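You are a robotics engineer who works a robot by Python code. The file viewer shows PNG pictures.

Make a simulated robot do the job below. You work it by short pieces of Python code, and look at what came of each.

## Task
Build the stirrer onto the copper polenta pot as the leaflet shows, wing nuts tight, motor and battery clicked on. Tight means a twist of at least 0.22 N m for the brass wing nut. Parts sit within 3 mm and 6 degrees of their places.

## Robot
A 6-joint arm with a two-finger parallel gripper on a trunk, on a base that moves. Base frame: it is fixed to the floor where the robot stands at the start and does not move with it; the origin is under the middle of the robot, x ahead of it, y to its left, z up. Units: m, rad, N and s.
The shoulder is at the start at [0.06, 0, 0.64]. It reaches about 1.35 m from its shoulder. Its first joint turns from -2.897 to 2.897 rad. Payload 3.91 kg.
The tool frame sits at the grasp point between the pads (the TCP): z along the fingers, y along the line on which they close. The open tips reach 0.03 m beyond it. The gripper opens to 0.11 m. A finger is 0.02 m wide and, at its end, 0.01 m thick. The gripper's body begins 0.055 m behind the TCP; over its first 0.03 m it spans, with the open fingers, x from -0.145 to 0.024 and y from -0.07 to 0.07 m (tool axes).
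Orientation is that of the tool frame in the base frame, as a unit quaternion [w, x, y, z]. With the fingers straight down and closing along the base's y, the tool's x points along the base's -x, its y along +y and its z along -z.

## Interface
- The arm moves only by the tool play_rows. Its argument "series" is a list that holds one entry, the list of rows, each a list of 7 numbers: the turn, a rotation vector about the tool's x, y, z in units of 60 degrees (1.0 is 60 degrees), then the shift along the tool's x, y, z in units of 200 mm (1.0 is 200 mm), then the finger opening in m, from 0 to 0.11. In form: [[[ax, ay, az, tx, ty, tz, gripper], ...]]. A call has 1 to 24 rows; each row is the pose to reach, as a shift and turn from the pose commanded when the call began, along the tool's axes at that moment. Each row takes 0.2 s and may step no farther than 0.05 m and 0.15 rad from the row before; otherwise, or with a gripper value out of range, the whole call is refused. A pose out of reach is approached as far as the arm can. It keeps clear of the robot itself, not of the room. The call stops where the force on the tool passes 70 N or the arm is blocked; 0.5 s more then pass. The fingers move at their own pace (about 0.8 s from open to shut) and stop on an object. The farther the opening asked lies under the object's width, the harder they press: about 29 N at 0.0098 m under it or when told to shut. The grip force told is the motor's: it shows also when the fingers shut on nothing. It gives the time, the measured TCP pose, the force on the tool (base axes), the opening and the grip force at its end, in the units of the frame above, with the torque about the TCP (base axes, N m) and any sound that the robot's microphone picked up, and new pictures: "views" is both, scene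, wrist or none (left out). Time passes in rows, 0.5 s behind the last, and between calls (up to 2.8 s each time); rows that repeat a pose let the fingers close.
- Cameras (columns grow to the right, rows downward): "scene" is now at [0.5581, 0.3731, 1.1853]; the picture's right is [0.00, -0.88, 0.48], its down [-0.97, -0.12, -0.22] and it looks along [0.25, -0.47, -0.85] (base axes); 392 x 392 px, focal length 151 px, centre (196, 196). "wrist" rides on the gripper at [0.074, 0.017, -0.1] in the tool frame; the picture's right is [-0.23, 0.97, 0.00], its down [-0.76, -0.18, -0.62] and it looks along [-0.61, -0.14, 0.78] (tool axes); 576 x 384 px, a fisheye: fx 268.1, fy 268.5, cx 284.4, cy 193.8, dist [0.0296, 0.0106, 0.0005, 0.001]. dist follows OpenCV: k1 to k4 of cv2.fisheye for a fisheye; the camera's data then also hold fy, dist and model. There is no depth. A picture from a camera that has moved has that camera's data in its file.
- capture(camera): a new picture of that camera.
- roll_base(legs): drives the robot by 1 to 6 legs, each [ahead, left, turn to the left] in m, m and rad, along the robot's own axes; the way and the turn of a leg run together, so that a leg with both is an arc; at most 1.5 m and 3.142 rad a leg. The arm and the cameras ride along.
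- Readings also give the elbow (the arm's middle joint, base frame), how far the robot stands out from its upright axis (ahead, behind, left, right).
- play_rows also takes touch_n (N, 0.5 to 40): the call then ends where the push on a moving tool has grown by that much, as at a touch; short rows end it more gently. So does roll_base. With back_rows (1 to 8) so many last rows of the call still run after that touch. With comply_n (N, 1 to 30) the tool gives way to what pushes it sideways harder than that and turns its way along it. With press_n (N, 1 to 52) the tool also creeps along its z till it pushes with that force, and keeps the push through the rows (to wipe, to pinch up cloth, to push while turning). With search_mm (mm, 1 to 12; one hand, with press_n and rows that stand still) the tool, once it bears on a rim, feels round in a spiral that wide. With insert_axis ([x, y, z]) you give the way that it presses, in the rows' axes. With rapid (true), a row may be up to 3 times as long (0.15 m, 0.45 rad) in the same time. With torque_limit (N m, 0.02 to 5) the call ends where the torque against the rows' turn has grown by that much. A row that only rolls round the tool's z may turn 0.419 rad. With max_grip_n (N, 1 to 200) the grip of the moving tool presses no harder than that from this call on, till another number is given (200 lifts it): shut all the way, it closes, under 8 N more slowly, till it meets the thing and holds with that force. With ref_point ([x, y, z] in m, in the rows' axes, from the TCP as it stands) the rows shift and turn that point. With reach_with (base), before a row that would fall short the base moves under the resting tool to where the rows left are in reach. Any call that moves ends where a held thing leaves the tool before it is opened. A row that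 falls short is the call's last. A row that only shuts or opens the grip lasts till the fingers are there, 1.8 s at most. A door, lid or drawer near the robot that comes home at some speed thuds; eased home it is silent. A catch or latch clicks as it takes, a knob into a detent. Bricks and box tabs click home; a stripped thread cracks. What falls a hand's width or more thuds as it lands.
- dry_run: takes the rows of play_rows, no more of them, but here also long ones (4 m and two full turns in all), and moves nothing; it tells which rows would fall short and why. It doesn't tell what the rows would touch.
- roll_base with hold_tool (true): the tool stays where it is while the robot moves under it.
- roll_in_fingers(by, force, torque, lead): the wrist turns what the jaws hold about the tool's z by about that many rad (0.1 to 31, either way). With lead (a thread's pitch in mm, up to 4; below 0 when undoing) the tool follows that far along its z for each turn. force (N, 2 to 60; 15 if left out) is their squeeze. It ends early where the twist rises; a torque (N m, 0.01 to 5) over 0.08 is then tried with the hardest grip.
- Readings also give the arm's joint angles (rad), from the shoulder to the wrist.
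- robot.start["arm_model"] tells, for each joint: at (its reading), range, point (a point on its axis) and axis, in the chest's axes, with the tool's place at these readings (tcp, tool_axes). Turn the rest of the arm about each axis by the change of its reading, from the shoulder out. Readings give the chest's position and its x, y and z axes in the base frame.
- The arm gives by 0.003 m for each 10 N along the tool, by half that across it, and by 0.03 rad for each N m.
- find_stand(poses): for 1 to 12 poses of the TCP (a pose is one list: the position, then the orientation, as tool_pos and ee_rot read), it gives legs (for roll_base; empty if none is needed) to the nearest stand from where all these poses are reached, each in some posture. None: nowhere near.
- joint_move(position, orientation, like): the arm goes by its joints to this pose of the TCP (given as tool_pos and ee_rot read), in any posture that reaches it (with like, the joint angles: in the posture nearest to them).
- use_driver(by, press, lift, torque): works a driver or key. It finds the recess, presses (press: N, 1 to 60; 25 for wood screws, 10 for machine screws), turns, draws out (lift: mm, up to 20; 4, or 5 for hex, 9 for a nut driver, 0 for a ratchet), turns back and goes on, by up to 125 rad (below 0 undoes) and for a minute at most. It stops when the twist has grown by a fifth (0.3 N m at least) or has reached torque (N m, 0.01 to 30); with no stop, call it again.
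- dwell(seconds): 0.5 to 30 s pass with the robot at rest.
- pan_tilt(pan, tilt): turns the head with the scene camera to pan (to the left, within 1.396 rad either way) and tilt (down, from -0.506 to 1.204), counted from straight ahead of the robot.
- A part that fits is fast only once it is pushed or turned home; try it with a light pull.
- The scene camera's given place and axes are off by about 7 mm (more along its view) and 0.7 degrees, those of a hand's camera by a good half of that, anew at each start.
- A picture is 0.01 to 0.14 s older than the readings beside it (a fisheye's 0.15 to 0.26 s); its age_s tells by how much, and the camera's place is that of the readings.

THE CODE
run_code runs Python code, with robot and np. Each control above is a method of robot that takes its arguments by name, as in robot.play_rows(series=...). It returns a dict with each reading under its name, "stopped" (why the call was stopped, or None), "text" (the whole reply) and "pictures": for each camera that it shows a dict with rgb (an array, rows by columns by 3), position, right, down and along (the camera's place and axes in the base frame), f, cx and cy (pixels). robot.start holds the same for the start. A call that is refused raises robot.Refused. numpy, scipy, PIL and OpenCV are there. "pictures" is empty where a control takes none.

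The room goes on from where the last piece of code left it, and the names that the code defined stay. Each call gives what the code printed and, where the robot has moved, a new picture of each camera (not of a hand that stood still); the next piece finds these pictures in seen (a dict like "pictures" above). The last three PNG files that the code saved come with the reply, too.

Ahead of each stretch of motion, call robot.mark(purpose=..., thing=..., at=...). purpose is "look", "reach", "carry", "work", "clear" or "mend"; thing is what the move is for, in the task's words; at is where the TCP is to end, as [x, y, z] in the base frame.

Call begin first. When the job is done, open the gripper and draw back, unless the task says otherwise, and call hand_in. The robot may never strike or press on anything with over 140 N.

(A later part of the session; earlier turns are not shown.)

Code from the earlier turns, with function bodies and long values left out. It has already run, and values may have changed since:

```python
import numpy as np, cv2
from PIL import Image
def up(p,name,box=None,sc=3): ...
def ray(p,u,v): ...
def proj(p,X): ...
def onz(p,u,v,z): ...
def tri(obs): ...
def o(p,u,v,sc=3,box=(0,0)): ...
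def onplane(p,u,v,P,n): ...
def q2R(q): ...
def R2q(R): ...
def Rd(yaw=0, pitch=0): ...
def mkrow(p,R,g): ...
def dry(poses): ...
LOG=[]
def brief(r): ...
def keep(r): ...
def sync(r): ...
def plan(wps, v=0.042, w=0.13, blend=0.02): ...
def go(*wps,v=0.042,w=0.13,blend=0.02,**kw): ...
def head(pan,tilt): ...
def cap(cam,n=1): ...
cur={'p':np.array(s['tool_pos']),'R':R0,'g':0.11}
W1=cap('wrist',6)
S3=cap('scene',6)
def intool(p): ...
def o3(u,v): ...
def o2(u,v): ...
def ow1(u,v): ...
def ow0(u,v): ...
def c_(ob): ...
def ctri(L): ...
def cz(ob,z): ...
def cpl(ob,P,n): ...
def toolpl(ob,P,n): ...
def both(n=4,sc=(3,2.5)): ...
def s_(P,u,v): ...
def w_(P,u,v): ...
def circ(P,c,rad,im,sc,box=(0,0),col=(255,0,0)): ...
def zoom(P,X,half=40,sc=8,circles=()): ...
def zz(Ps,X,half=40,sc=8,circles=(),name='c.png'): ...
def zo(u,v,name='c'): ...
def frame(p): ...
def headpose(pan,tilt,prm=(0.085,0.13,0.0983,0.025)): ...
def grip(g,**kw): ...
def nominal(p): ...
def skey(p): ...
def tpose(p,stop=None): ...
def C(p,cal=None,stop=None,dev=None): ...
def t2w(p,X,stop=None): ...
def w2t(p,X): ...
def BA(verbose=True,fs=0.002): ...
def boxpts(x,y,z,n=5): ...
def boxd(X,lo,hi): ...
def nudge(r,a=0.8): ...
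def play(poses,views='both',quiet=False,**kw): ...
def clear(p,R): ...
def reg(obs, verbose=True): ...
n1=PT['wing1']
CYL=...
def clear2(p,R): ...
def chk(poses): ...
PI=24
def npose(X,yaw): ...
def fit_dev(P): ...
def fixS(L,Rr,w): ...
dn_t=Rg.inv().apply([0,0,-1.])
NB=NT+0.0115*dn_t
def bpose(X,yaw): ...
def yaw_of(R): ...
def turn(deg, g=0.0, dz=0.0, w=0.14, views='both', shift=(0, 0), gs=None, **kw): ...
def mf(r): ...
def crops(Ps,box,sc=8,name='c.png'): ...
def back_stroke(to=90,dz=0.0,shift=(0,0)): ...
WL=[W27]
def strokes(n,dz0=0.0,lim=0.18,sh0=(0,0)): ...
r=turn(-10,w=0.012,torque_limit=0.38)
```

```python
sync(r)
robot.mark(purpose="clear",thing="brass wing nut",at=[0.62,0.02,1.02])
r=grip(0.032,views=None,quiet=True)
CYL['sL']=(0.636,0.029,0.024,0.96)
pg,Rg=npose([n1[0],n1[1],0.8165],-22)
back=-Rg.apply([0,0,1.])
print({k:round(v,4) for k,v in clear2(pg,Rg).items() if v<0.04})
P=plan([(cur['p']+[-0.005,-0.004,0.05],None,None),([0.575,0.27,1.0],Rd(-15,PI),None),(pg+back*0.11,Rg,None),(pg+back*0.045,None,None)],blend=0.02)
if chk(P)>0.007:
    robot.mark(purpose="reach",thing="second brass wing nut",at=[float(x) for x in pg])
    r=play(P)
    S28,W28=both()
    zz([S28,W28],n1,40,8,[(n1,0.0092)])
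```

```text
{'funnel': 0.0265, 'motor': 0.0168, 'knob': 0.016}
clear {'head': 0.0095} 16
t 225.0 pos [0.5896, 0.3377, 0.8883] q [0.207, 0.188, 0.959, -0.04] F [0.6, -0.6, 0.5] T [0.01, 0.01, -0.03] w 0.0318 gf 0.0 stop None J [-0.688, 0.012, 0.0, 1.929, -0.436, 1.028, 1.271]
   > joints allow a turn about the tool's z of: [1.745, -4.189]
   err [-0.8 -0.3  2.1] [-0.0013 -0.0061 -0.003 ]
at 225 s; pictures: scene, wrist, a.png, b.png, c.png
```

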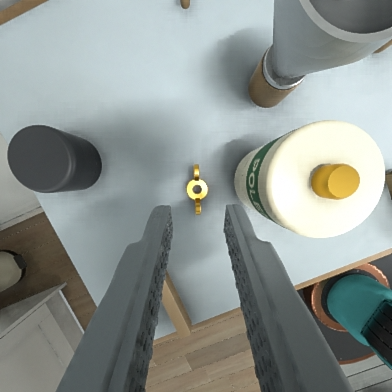

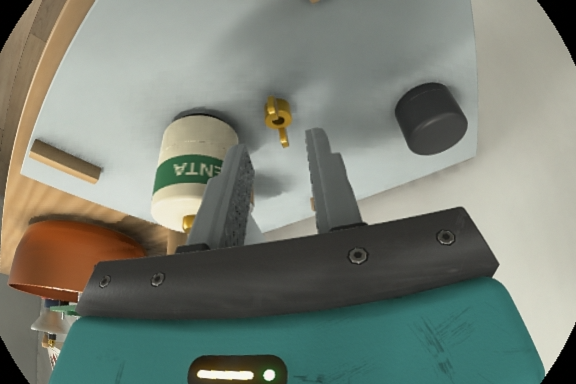

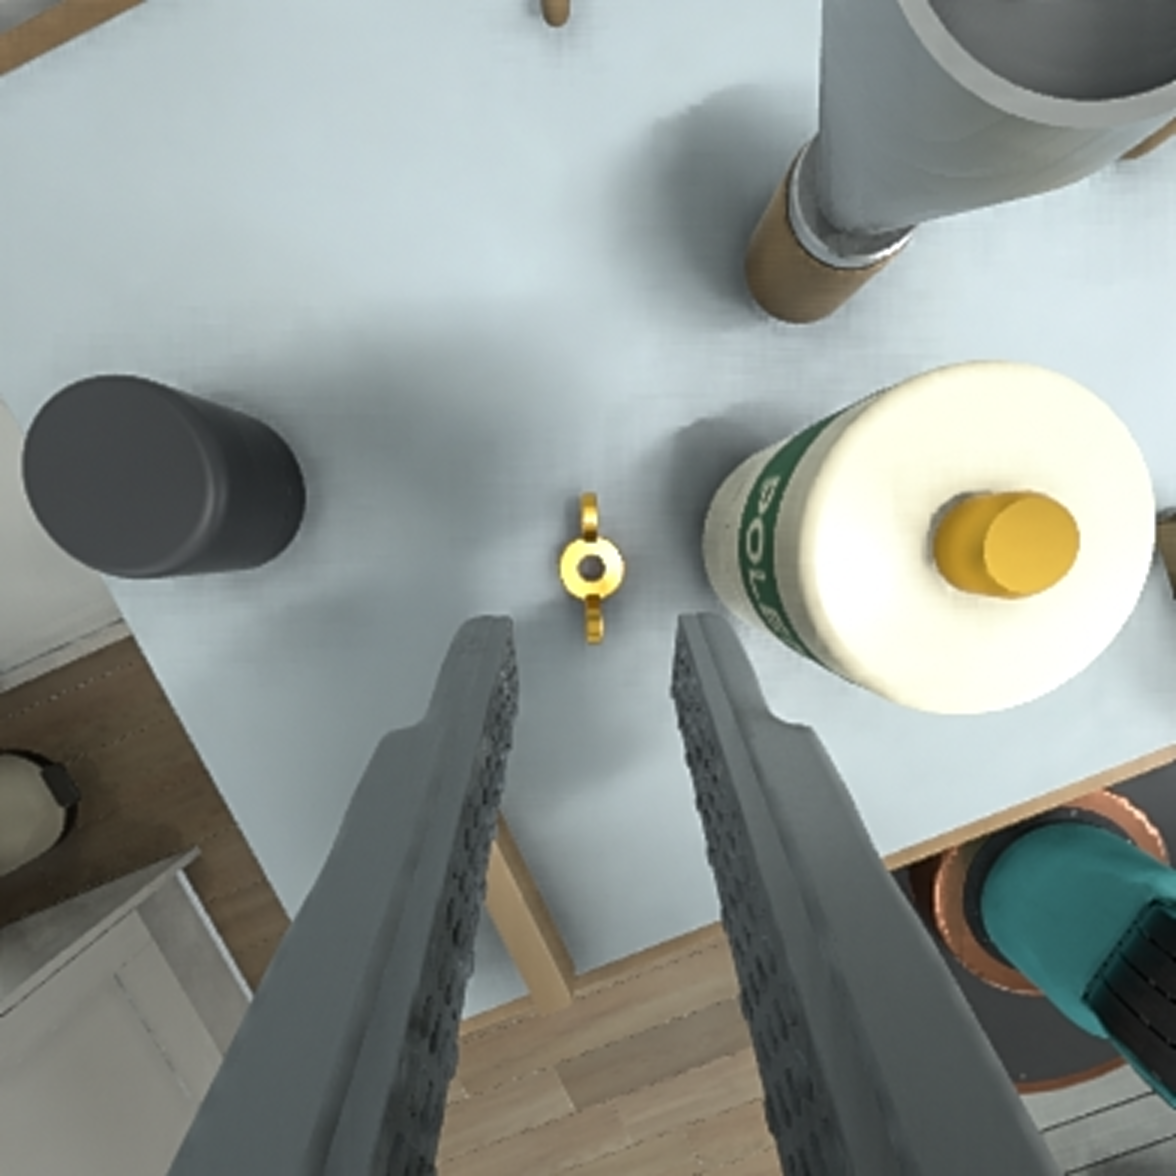

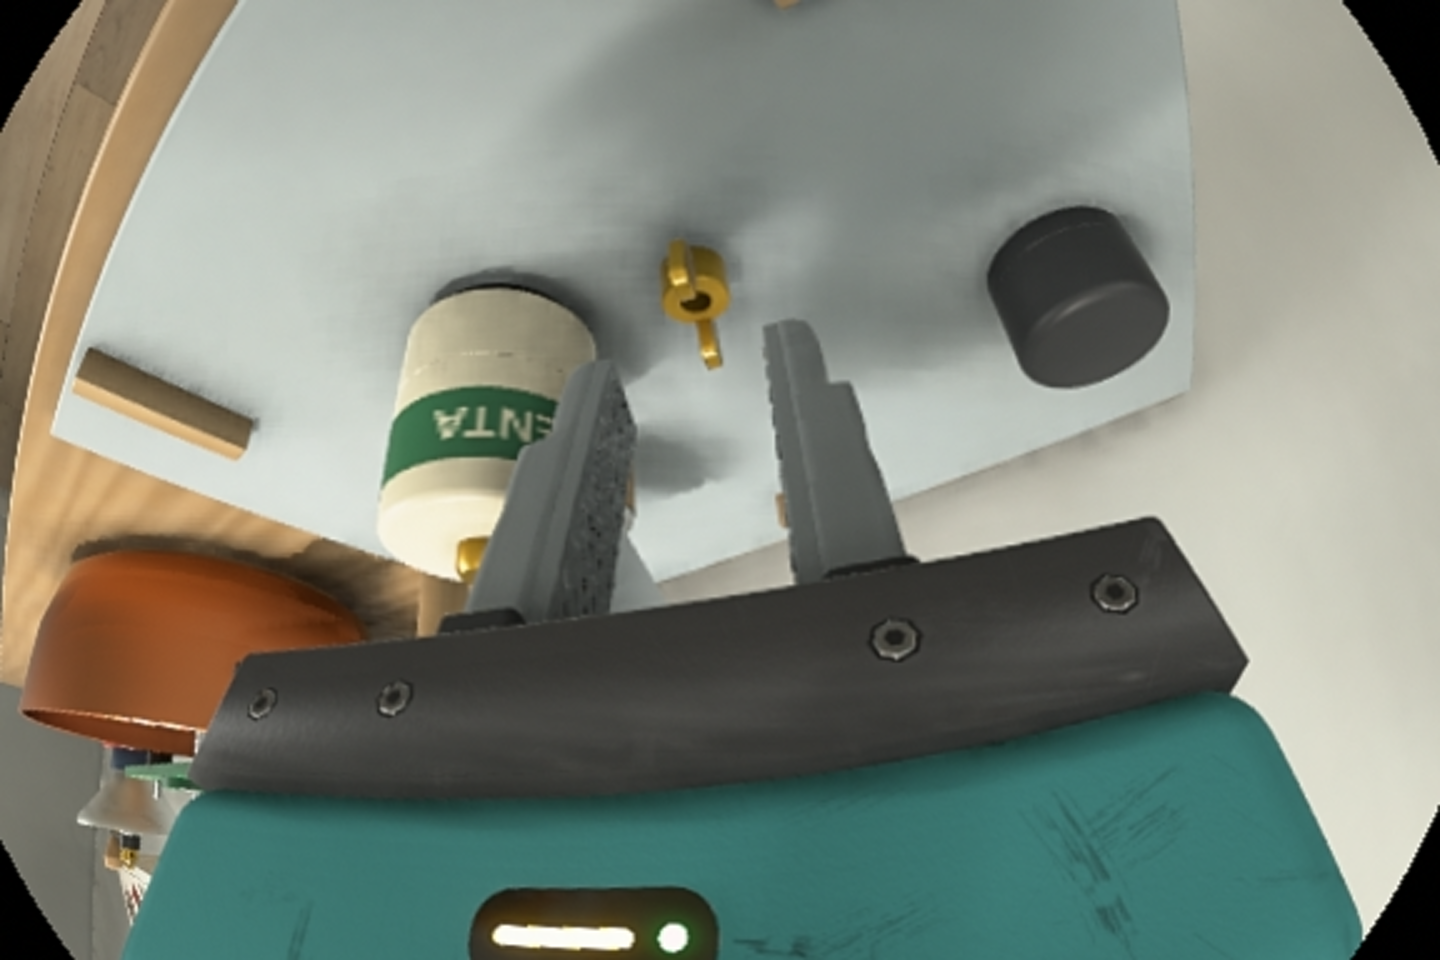

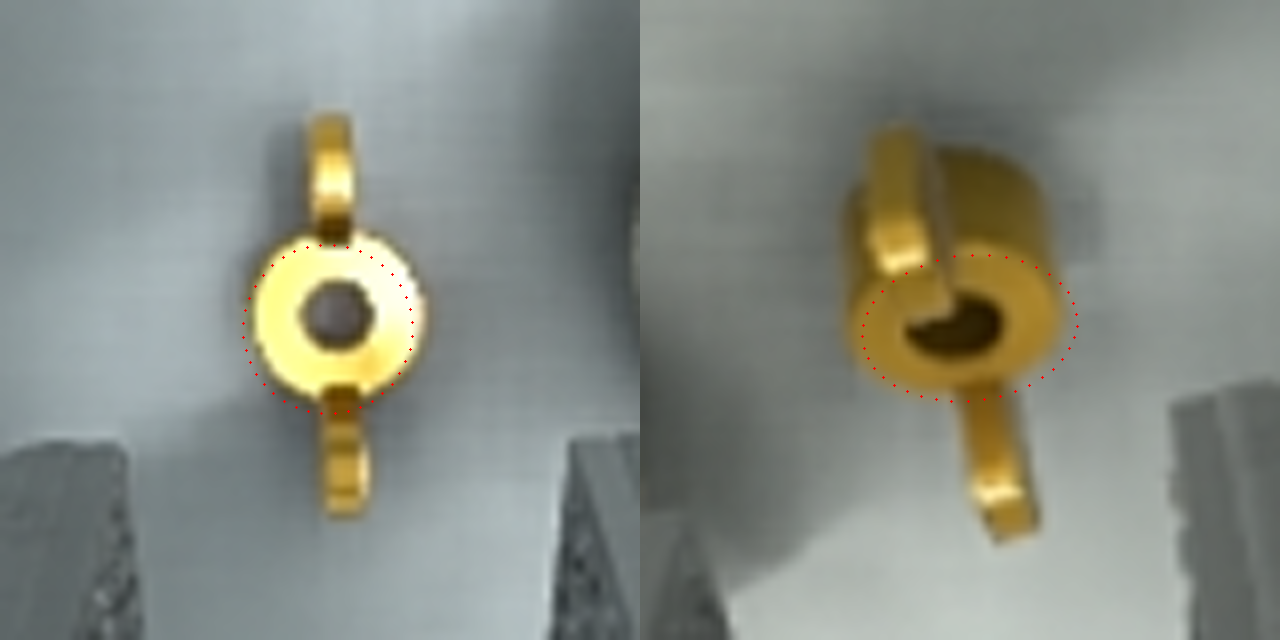

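```python
fixS(zo(125,442),zo(572,438),0.0318)
n,e=ctri([zo(338,316),zo(954,325)]);print(n,e)
mk=cz(s_(S28,1031,544),0.8885);print('motor',mk,np.linalg.norm((mk-n)[:2]))
nudge(r,1)
pg,Rg=npose([n[0]+0.0002,n[1]+0.0005,n[2]-0.0075],-22)
r=go((pg+back*0.033,Rg,0.025),(pg,None,None),v=0.006,blend=0.001,touch_n=3.5,views=None)
if not r['stopped']:
    r=grip(0.0)
    SR=np.array([0.6402,-0.2767,0.951])
    ph,Rh=bpose([SR[0],SR[1],0.964],88)
    P=plan([(pg+back*0.12,None,None),([0.56,0.2,1.035],Rd(10,PI),None),([0.6,-0.22,1.035],Rd(80,PI),None),(ph+[-0.008,0,0.025],Rh,None),(ph,None,None)],blend=0.018,v=0.042)
    if chk(P)>0.005 and 0.016<r['width']<0.02:
        robot.mark(purpose="carry",thing="second brass wing nut",at=[float(x) for x in ph-[0,0,0.024]])
        r=play(P);print(r['stands out'])
        S29,W29=both()
        zz([S29,W29],t2w(S29,NB)-[0,0,0.008],48,7)
```

```text
dev [-0.0011  0.0028] [-0.1  0.1  0.1 -0.1]
[0.6146 0.3276 0.8248] [0.5, 0.5]
motor [0.5968 0.2653 0.8885] 0.06479475812483848
t 227.5 pos [0.6079, 0.3311, 0.844] q [0.206, 0.188, 0.959, -0.04] F [0.1, 0.4, 0.1] T [0.01, 0.01, 0.01] w 0.0255 gf 0.1 stop None J [-0.66, 0.052, 0.0, 1.969, -0.456, 0.948, 1.285]
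   > joints allow a turn about the tool's z of: [1.745, -4.189]
   err [ 1.8 -0.5 -1.9] [-0.0009 -0.0041 -0.003 ]
t 228.0 pos [0.6083, 0.331, 0.8441] q [0.206, 0.188, 0.959, -0.041] F [1.1, -0.1, 1.3] T [0.01, -0.05, -0.04] w 0.0173 gf 28.3 stop None J [-0.66, 0.054, 0.0, 1.967, -0.456, 0.949, 1.283]
   > mean force: [-0.27, -0.09, 0.03]
   > joints allow a turn about the tool's z of: [1.745, -4.189]
   err [ 2.2 -0.6 -1.8] [-0.0028 -0.0038 -0.0034]
clear {'motor': 0.0261, 'knob': 0.0253, 'body': 0.014} 22
t 233.5 pos [0.6411, -0.2855, 0.9931] q [0.152, -0.68, 0.703, 0.144] F [0.3, 0.2, -1.0] T [-0.01, -0.01, 0.04] w 0.0173 gf 29.3 stop None J [0.571, 0.148, 0.0, 1.573, 0.365, 1.635, -2.124]
   > joints allow a turn about the tool's z of: [5.061, -0.873]
   err [ 1.2  0.4 -2. ] [ 0.0027 -0.0044  0.0007]
[0.697, 0.305, 0.305, 0.442]
at 233 s; pictures: scene, wrist, a.png, b.png, c.png
```

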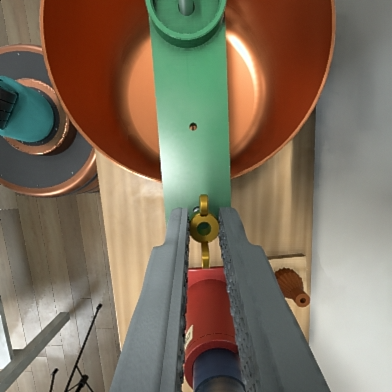

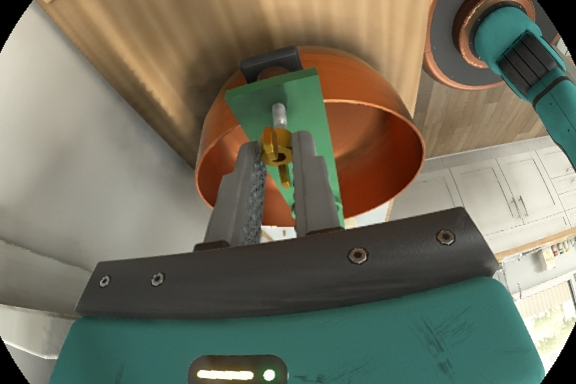

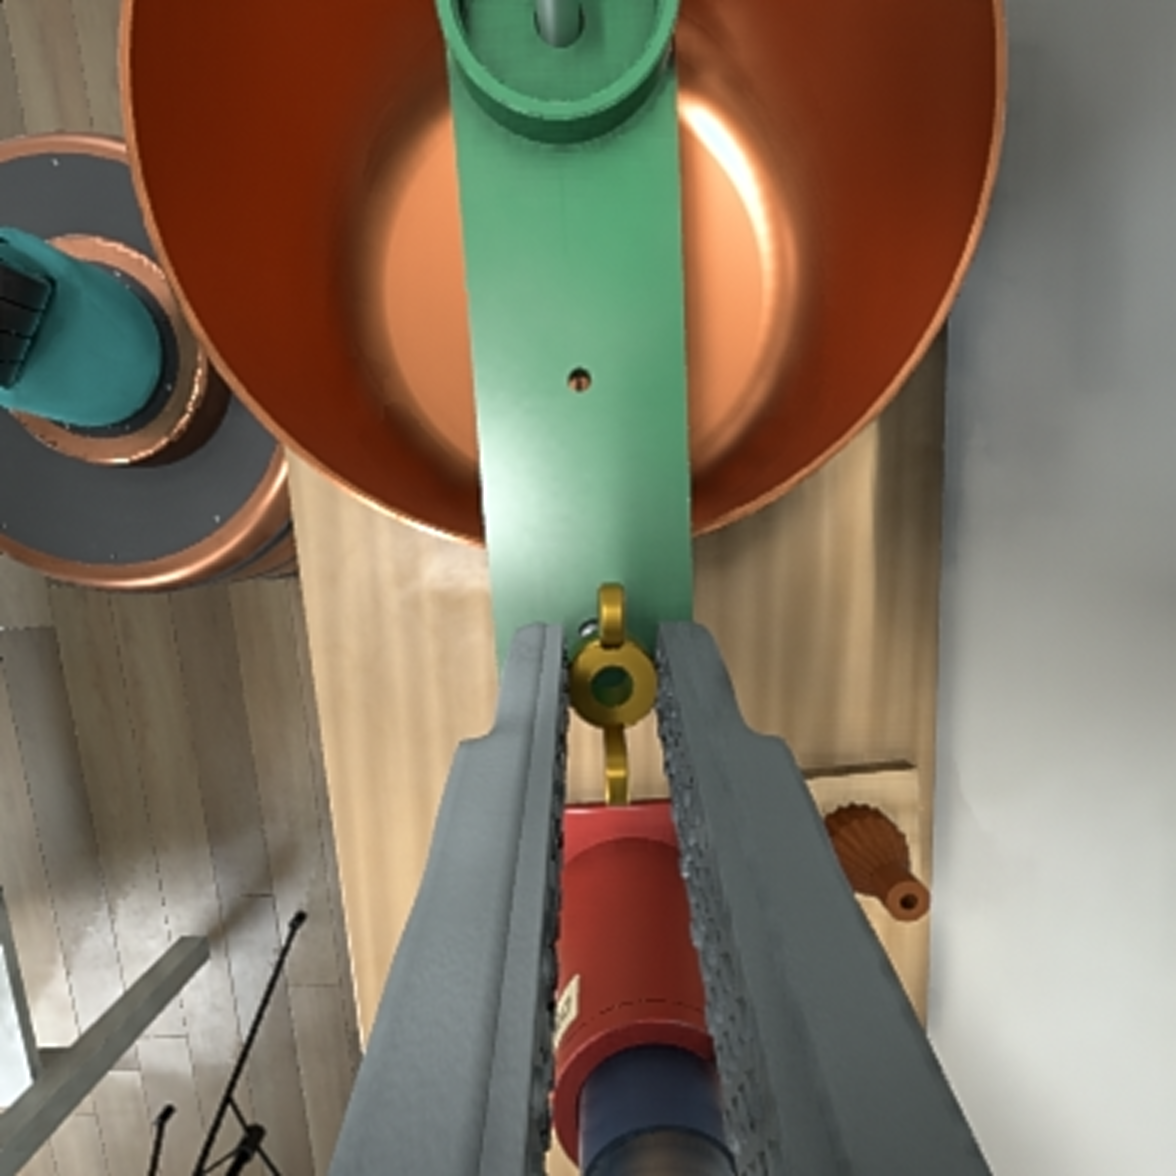

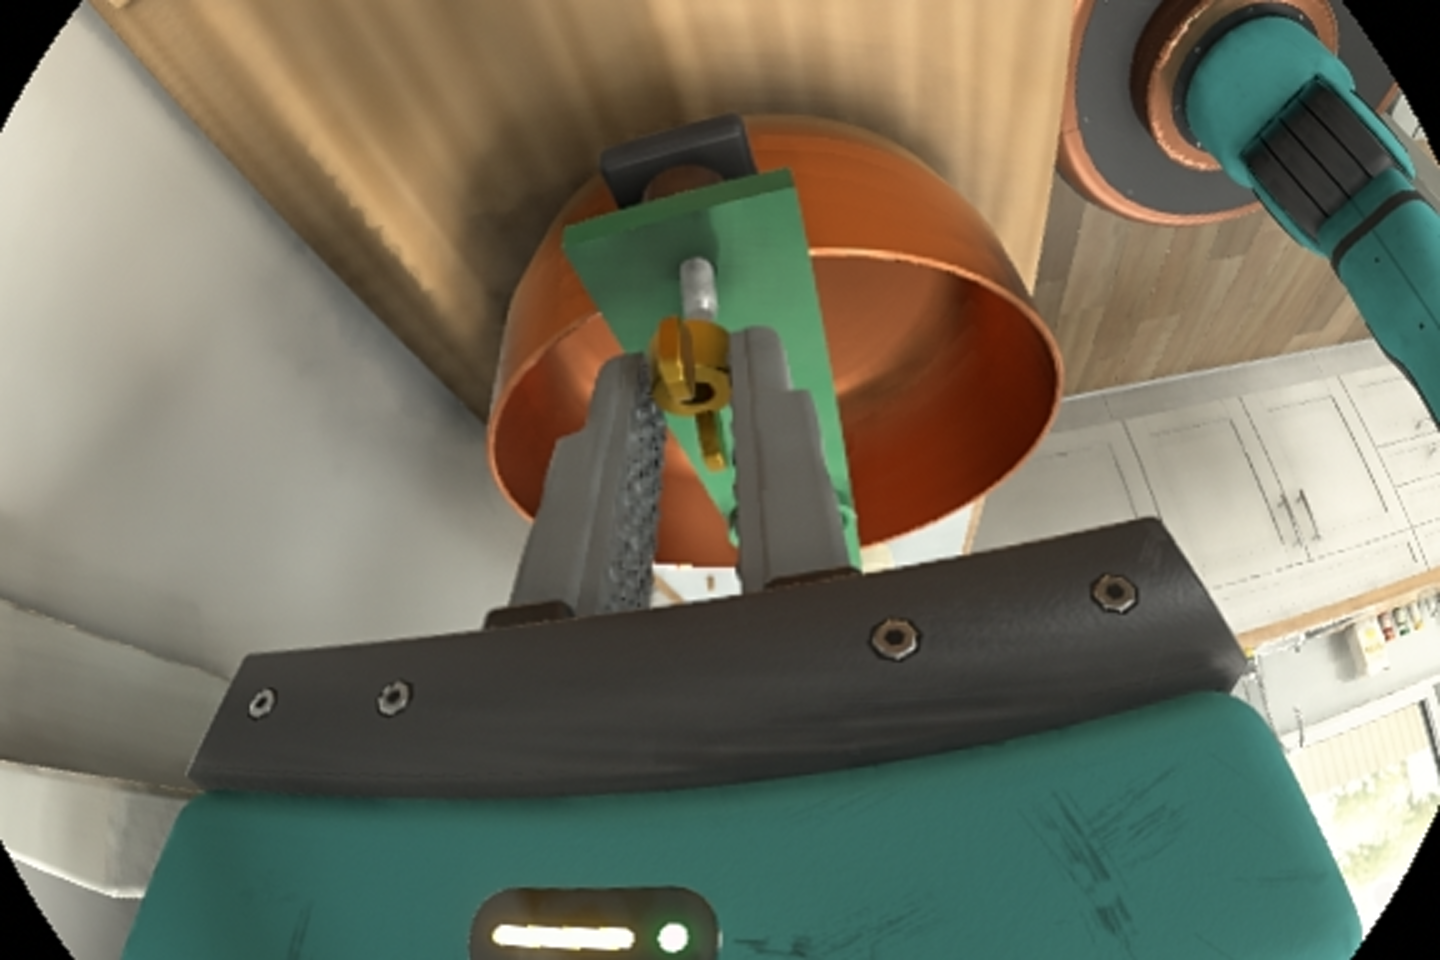

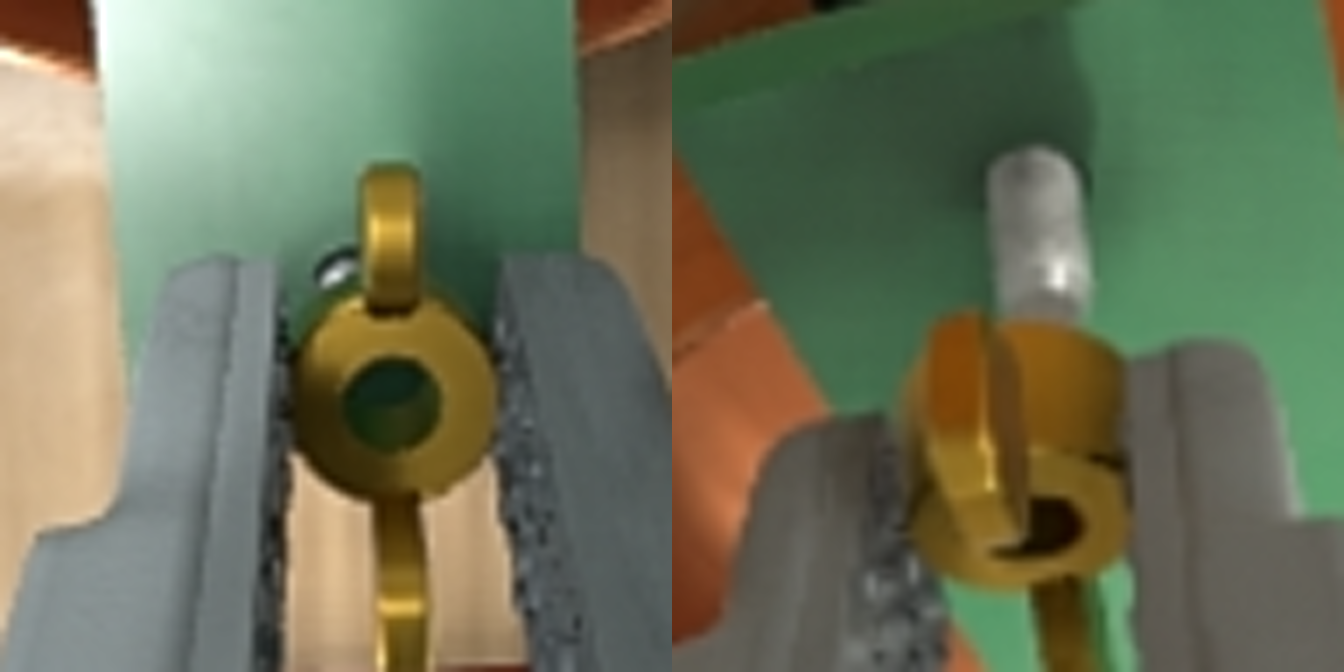

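```python
fixS(zo(275,259),zo(504,254),0.0177)
nt=ctri([zo(393,404),zo(1033,528)]);print(nt,w2t(S29,nt[0]))
sf=ctri([zo(350,281),zo(1039,179)]);print('stud foot',sf)
print(cz(w_(W29,562,247),0.934),cz(w_(W29,795,186),0.934),cz(s_(S29,579,379),0.934))
nb=nt[0]-[0,0,0.012]
zz([S29,W29],t2w(S29,NB)-[0,0,0.008],40,8,[(nb,0.009),(sf[0],0.0047),(sf[0]+[0,0,0.0165],0.003),(nt[0],0.009)])
im,box=zoom(W1,[0.652,-0.482,0.99],60,6,[([0.652,-0.482,0.988],0.066)]);im2,box=zoom(S3,[0.652,-0.44,0.99],60,6,[([0.652,-0.482,0.988],0.066)]);Image.fromarray(np.hstack([im,im2])).save('d.png')
```

```text
dev [-0.0042  0.0011] [-0.  -0.2  0.   0.2]
(array([ 0.6413, -0.2774,  0.9734]), [0.3, 0.3]) [0.0007 0.0002 0.0213]
stud foot (array([ 0.6383, -0.275 ,  0.9342]), [0.2, 0.2])
[ 0.6667 -0.2932  0.934 ] [ 0.6108 -0.2934  0.934 ] [ 0.6377 -0.2059  0.934 ]
at 233 s; pictures: c.png, d.png
```

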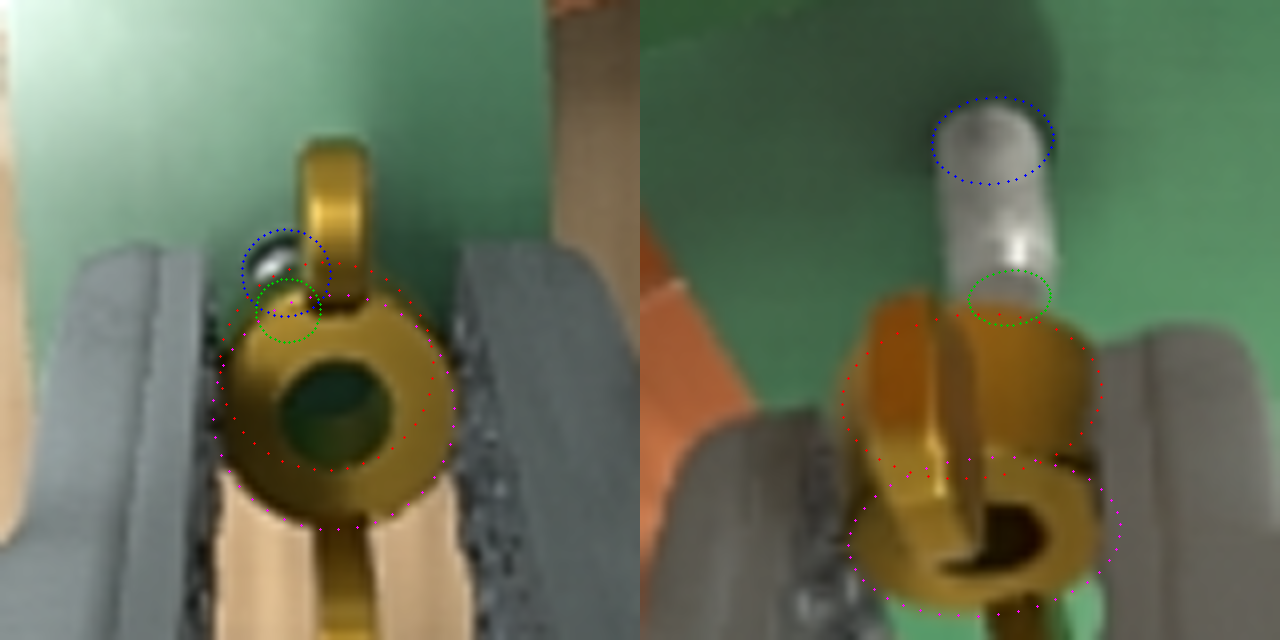

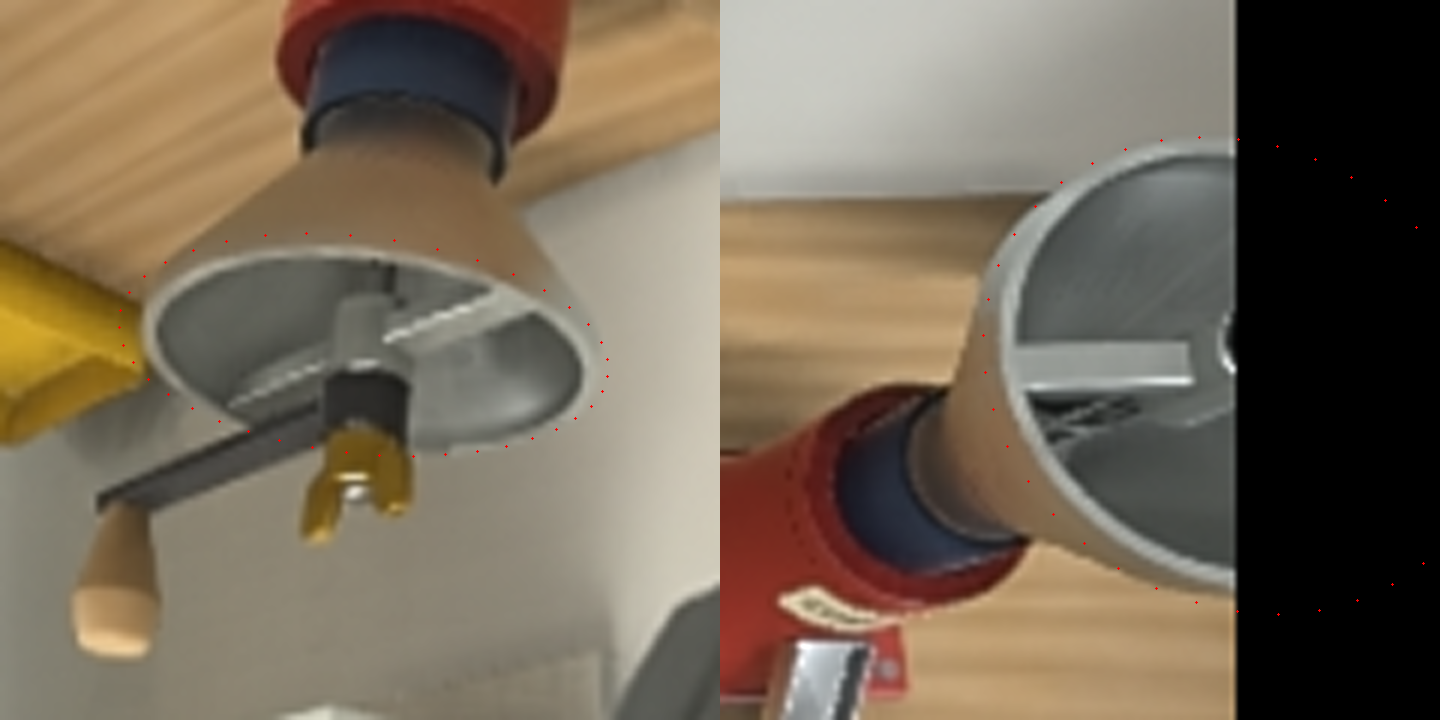

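```python
NT=w2t(S29,nt[0]);NB=NT+0.0118*dn_t;AX=(NT+NB)/2;AX[1]=0;AX[0]+=0.0002
nudge(r,1)
p0=cur['p']+[-0.0032,0.0027,0]
r=go((p0+[0,0,-0.004],None,None),(p0+[0,0,-0.027],None,None),v=0.0028,blend=0.0007,touch_n=4.5)
S30,W30=both();S30['dev']=S29['dev']
nb=t2w(S30,NB);print(nb)
zz([S30,W30],nb,42,8)
```

```text
t 235.4 pos [0.6388, -0.283, 0.9839] q [0.151, -0.68, 0.703, 0.144] F [-0.1, 0.5, -0.6] T [0.01, 0.01, 0.0] w 0.0173 gf 29.0 stop stopped in row 7: the force on the tool changed by as much as was asked; the commanded pose now lies on the row's line, as far along as the tool got J [0.569, 0.143, 0.0, 1.597, 0.365, 1.618, -2.128]
   > joints allow a turn about the tool's z of: [5.061, -0.873]
   > stopped in row 7: the force on the tool changed by as much as was asked; the commanded pose now lies on the row's line, as far along as the tool got
   err [0. 0. 0.] [ 0.0014 -0.0029  0.001 ]
[ 0.639  -0.2749  0.9523]
at 235 s; pictures: scene, wrist, a.png, b.png, c.png
```

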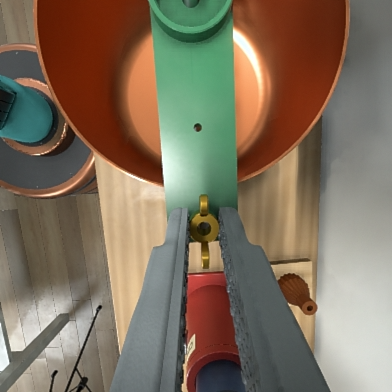

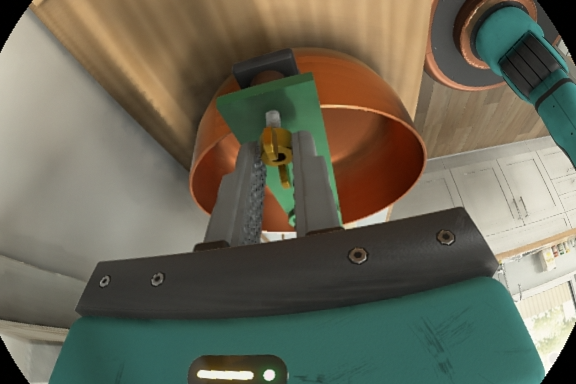

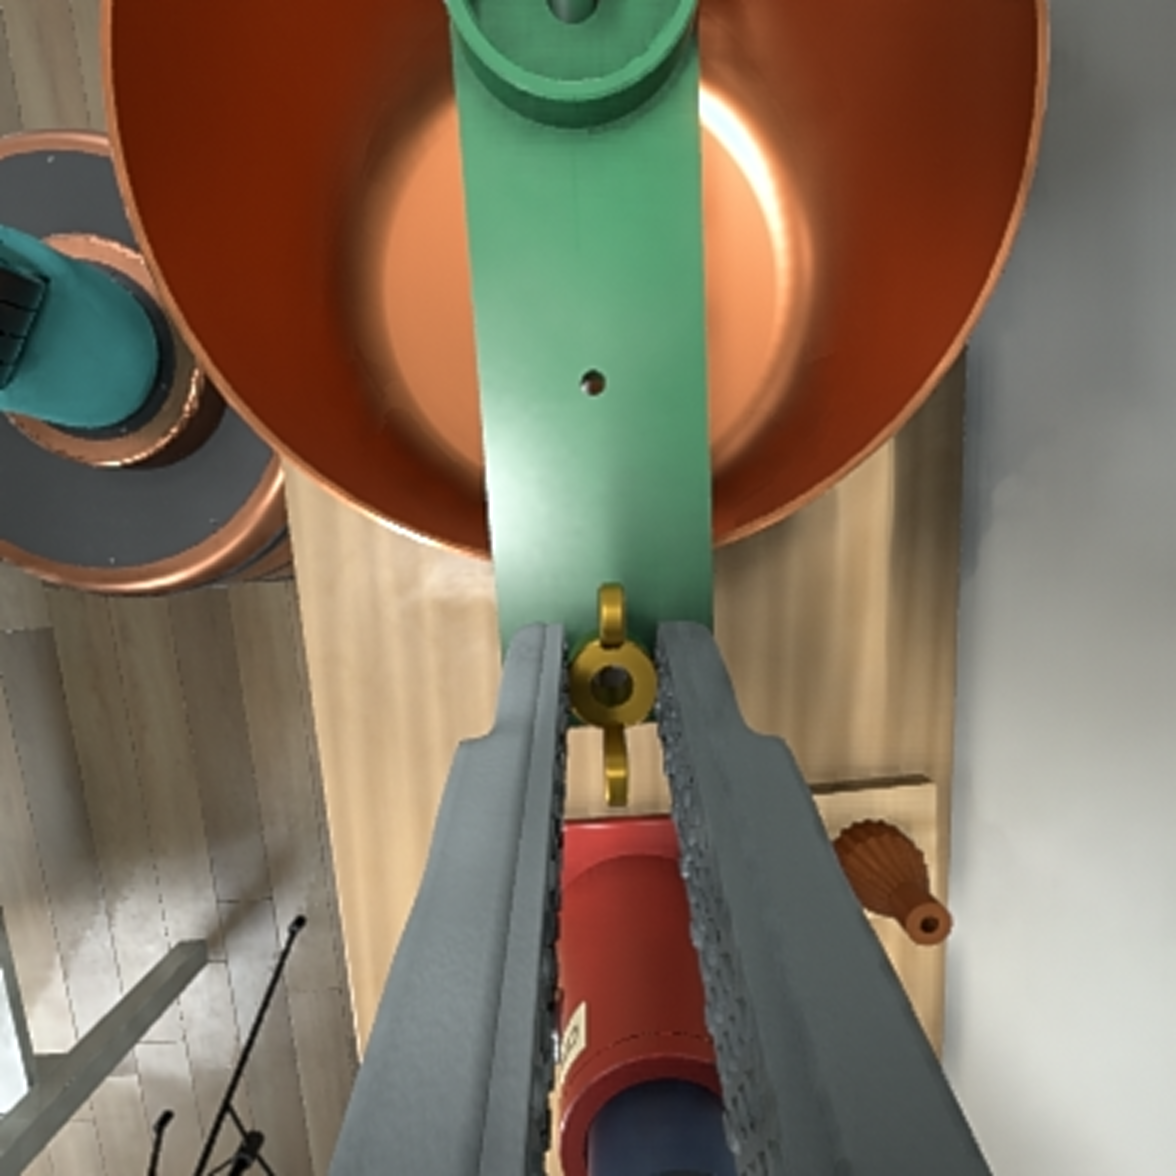

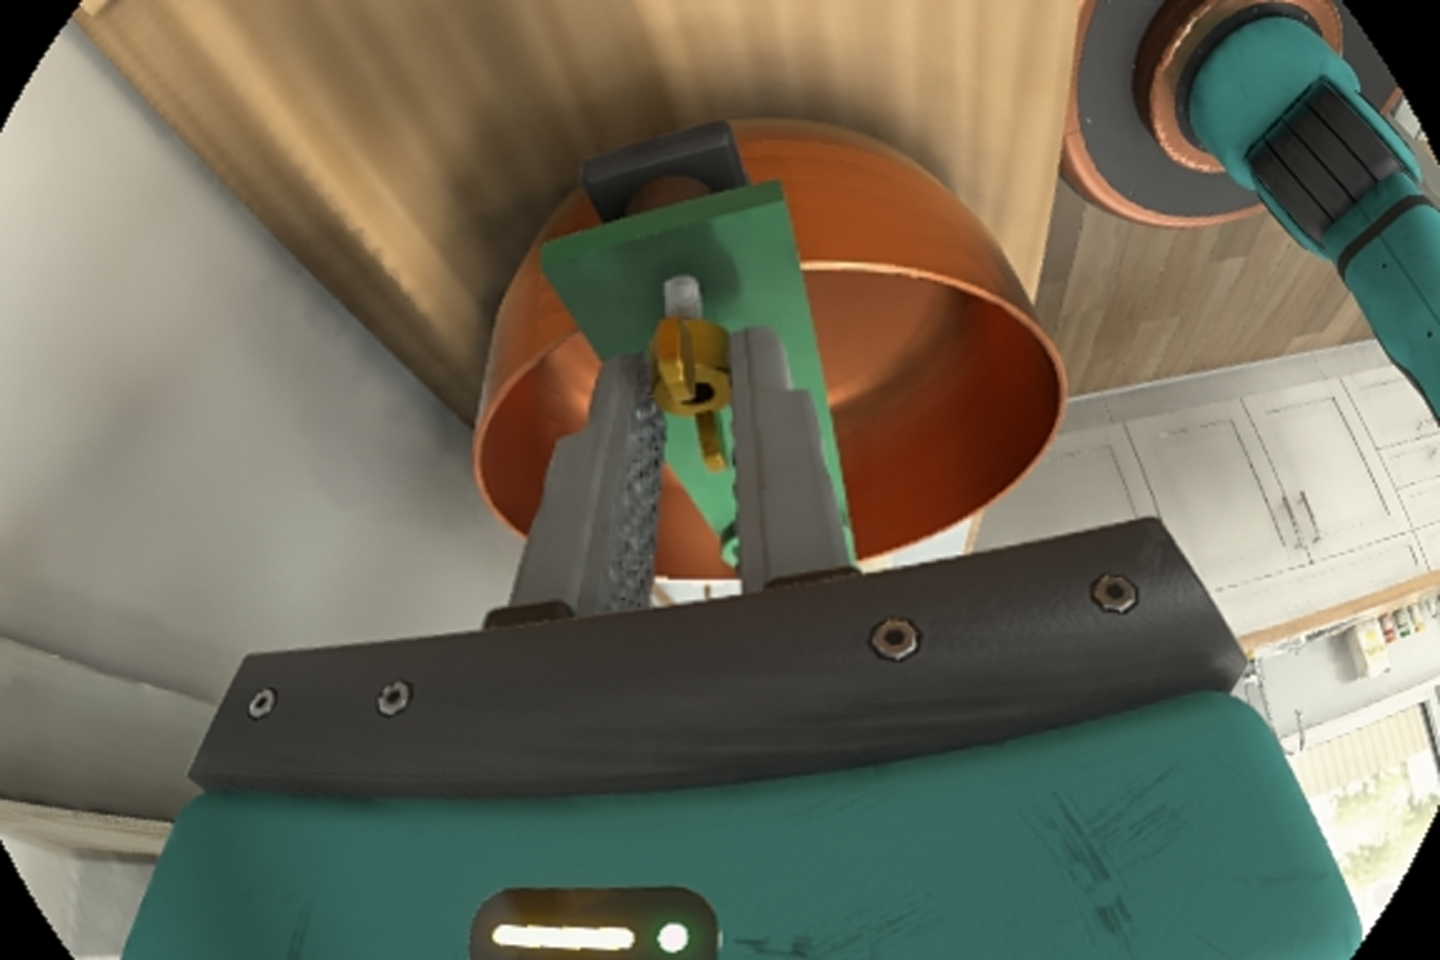

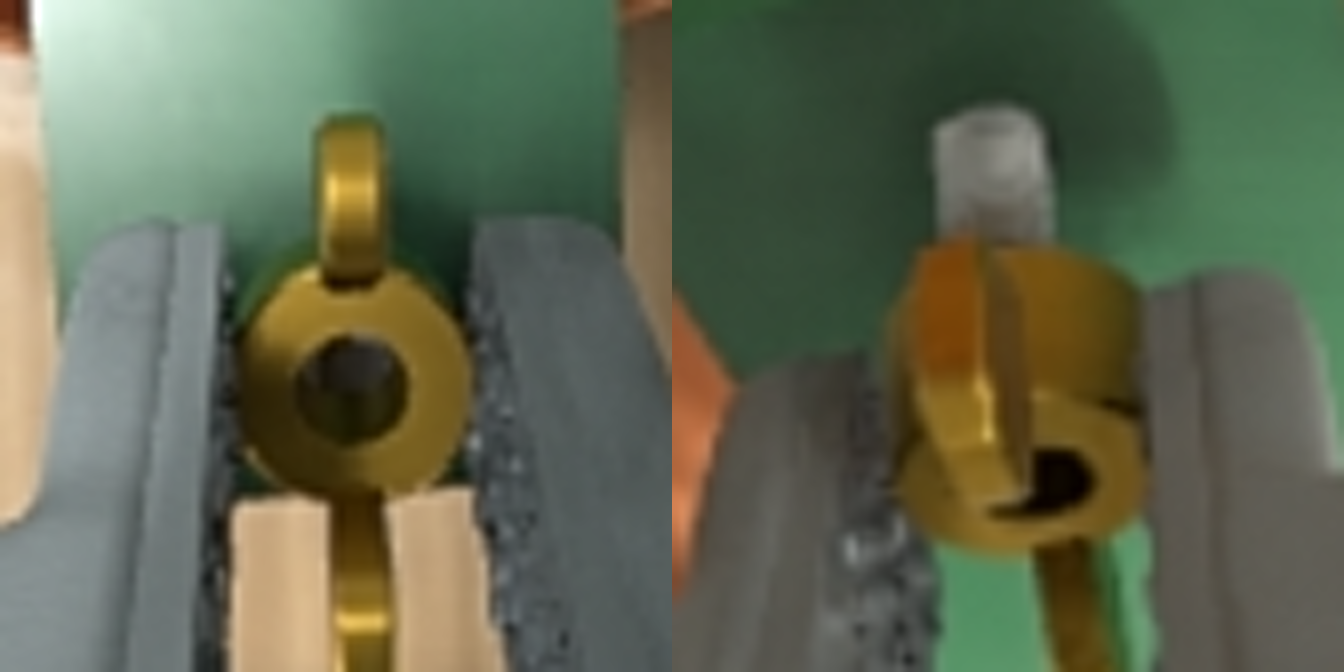

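```python
S30=cap('scene',16);S30['dev']=S29['dev']
hs=cz(s_(S30,592.5,382.5),0.934);d=hs-np.array([0.6377,-0.2059,0.934]);print(hs,d)
print(cz(w_(W30,541,264),0.934),cz(w_(W30,784,199),0.934),cz(zo(992,143),0.934))
stop_=sf[0]+d+[0,0,0.0165];print(stop_,nb)
E=dict(S30);E['rgb']=np.clip((S30['rgb']/255.)**0.8*255*2.0,0,255).astype(np.uint8)
a,_=zoom(E,nb,12,28);b,_=zoom(E,nb,12,28,[(stop_,0.003),(nb,0.0043),(t2w(S30,NT),0.0043)])
Image.fromarray(np.hstack([a,b])).save('d.png')
```

```text
[ 0.6387 -0.2075  0.934 ] [ 0.001  -0.0016  0.    ]
[ 0.667  -0.2952  0.934 ] [ 0.6117 -0.2955  0.934 ] [ 0.6393 -0.2766  0.934 ]
[ 0.6393 -0.2766  0.9507] [ 0.639  -0.2749  0.9523]
at 235 s; pictures: d.png
```

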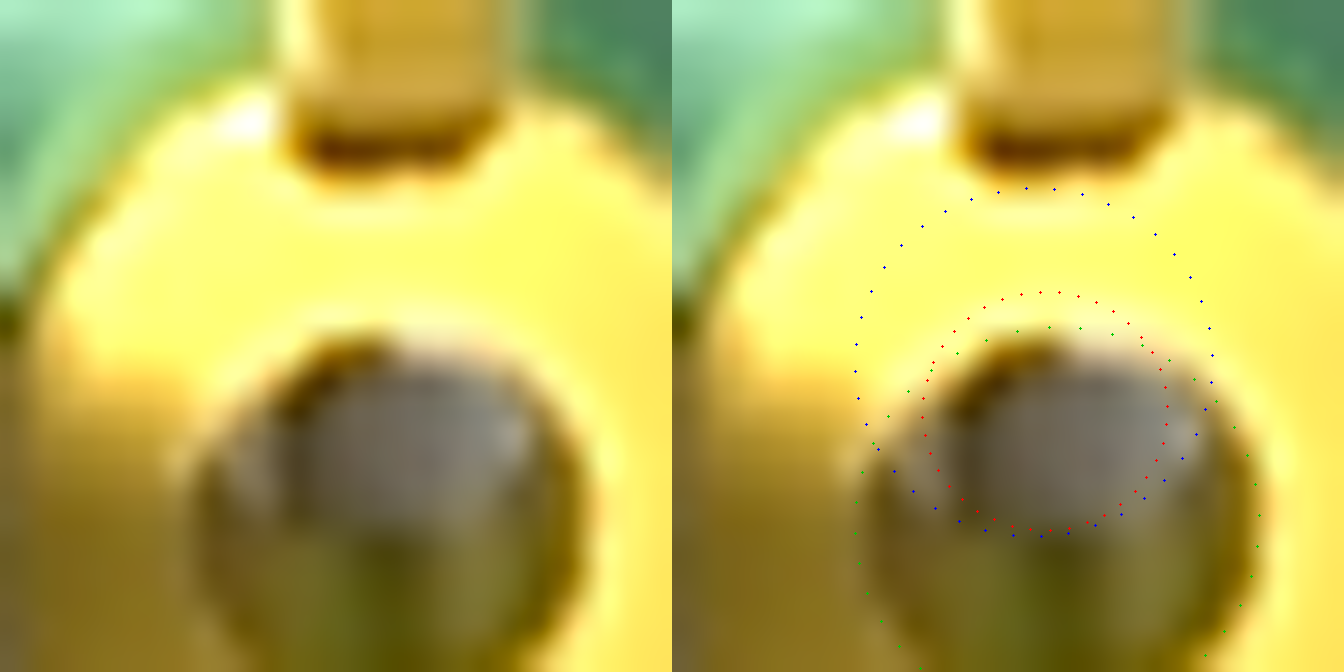

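```python
p0=cur['p']+[0.0007,-0.0015,0]
r=go((p0+[0,0,0.0008],None,None),(p0+[0,0,-0.017],None,None),v=0.0022,blend=0.0001,touch_n=5)
S30,W30=both();S30['dev']=S29['dev']
nb=t2w(S30,NB);print(nb)
zz([S30,W30],nb,42,8)
import os;os.remove('a.png');os.remove('b.png')
```

```text
t 237.8 pos [0.6387, -0.2841, 0.9714] q [0.151, -0.679, 0.704, 0.144] F [-1.0, -3.9, -1.0] T [-0.08, 0.01, 0.0] w 0.0173 gf 28.9 stop stopped in row 10: the force on the tool changed by as much as was asked; the commanded pose now lies on the row's line, as far along as the tool got J [0.571, 0.147, 0.0, 1.614, 0.361, 1.597, -2.136]
   > joints allow a turn about the tool's z of: [5.061, -0.873]
   > stopped in row 10: the force on the tool changed by as much as was asked; the commanded pose now lies on the row's line, as far along as the tool got
   err [0. 0. 0.] [ 0.0014 -0.0024 -0.0017]
[ 0.6389 -0.276   0.9398]
at 238 s; pictures: scene, wrist, c.png
```

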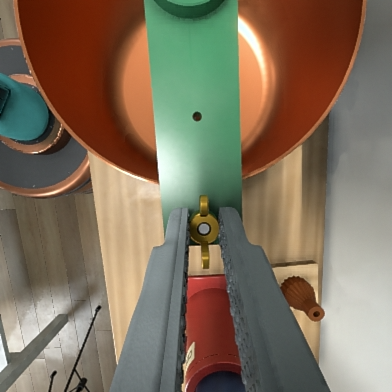

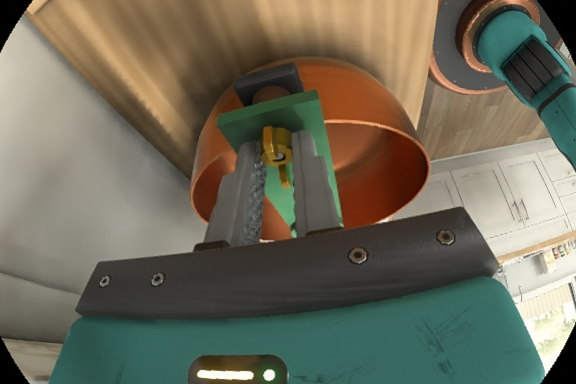

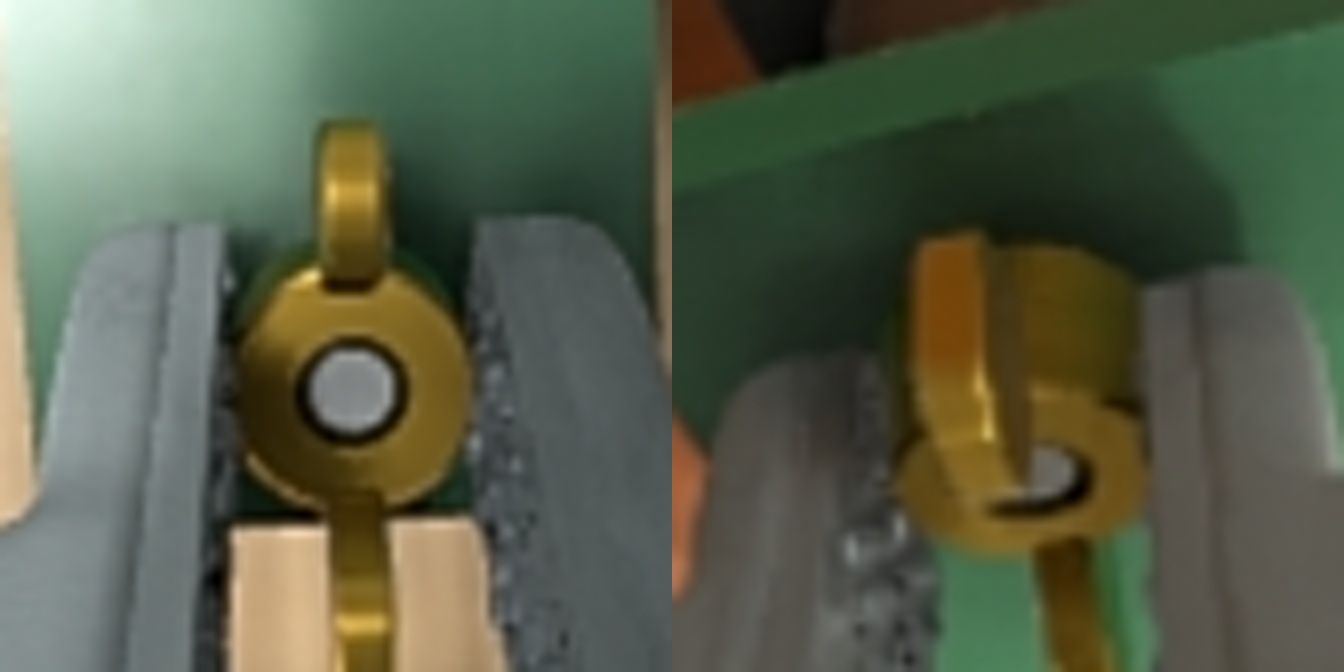

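```python
AX[0]+=0.0002
robot.mark(purpose="work",thing="second brass wing nut",at=[0.634,-0.283,0.967])
r=turn(-50,press_n=4,torque_limit=0.25,shift=(-0.0002,-0.0006),views=None)
F=np.array(r['ft_force'])
if not r['stopped'] and np.hypot(*F[:2])<10:
    r=turn(-90-yaw_of(cur['R']),press_n=4,torque_limit=0.25,shift=tuple(F[:2]*0.0001));WL.append(r['pictures']['wrist'])
crops([W30]+WL[-1:],(248,105,308,195),7)
```

```text
t 239.8 pos [0.6319, -0.2822, 0.9711] q [0.198, -0.321, 0.924, 0.066] F [-3.4, -2.1, 3.5] T [0.03, 0.03, 0.0] w 0.0173 gf 29.0 stop None J [0.581, 0.021, 0.0, 1.765, 0.421, 1.239, -1.367]
   > joints allow a turn about the tool's z of: [4.363, -1.571]
   axis [ 0.638  -0.2775  0.9453] yaw 38.3 Tz -0.003 ahead 0.701
t 243.9 pos [0.6385, -0.2682, 0.9721] q [0.148, 0.689, 0.694, -0.147] F [-0.5, -2.5, 4.4] T [-0.05, 0.04, 0.02] w 0.0173 gf 29.1 stop None J [0.309, 0.021, 0.0, 1.763, -0.421, 1.244, 1.37]
   > joints allow a turn about the tool's z of: [1.571, -4.363]
   axis [ 0.6386 -0.2759  0.9463] yaw -89.6 Tz 0.024 ahead 0.695
at 244 s; pictures: scene, wrist, c.png
```

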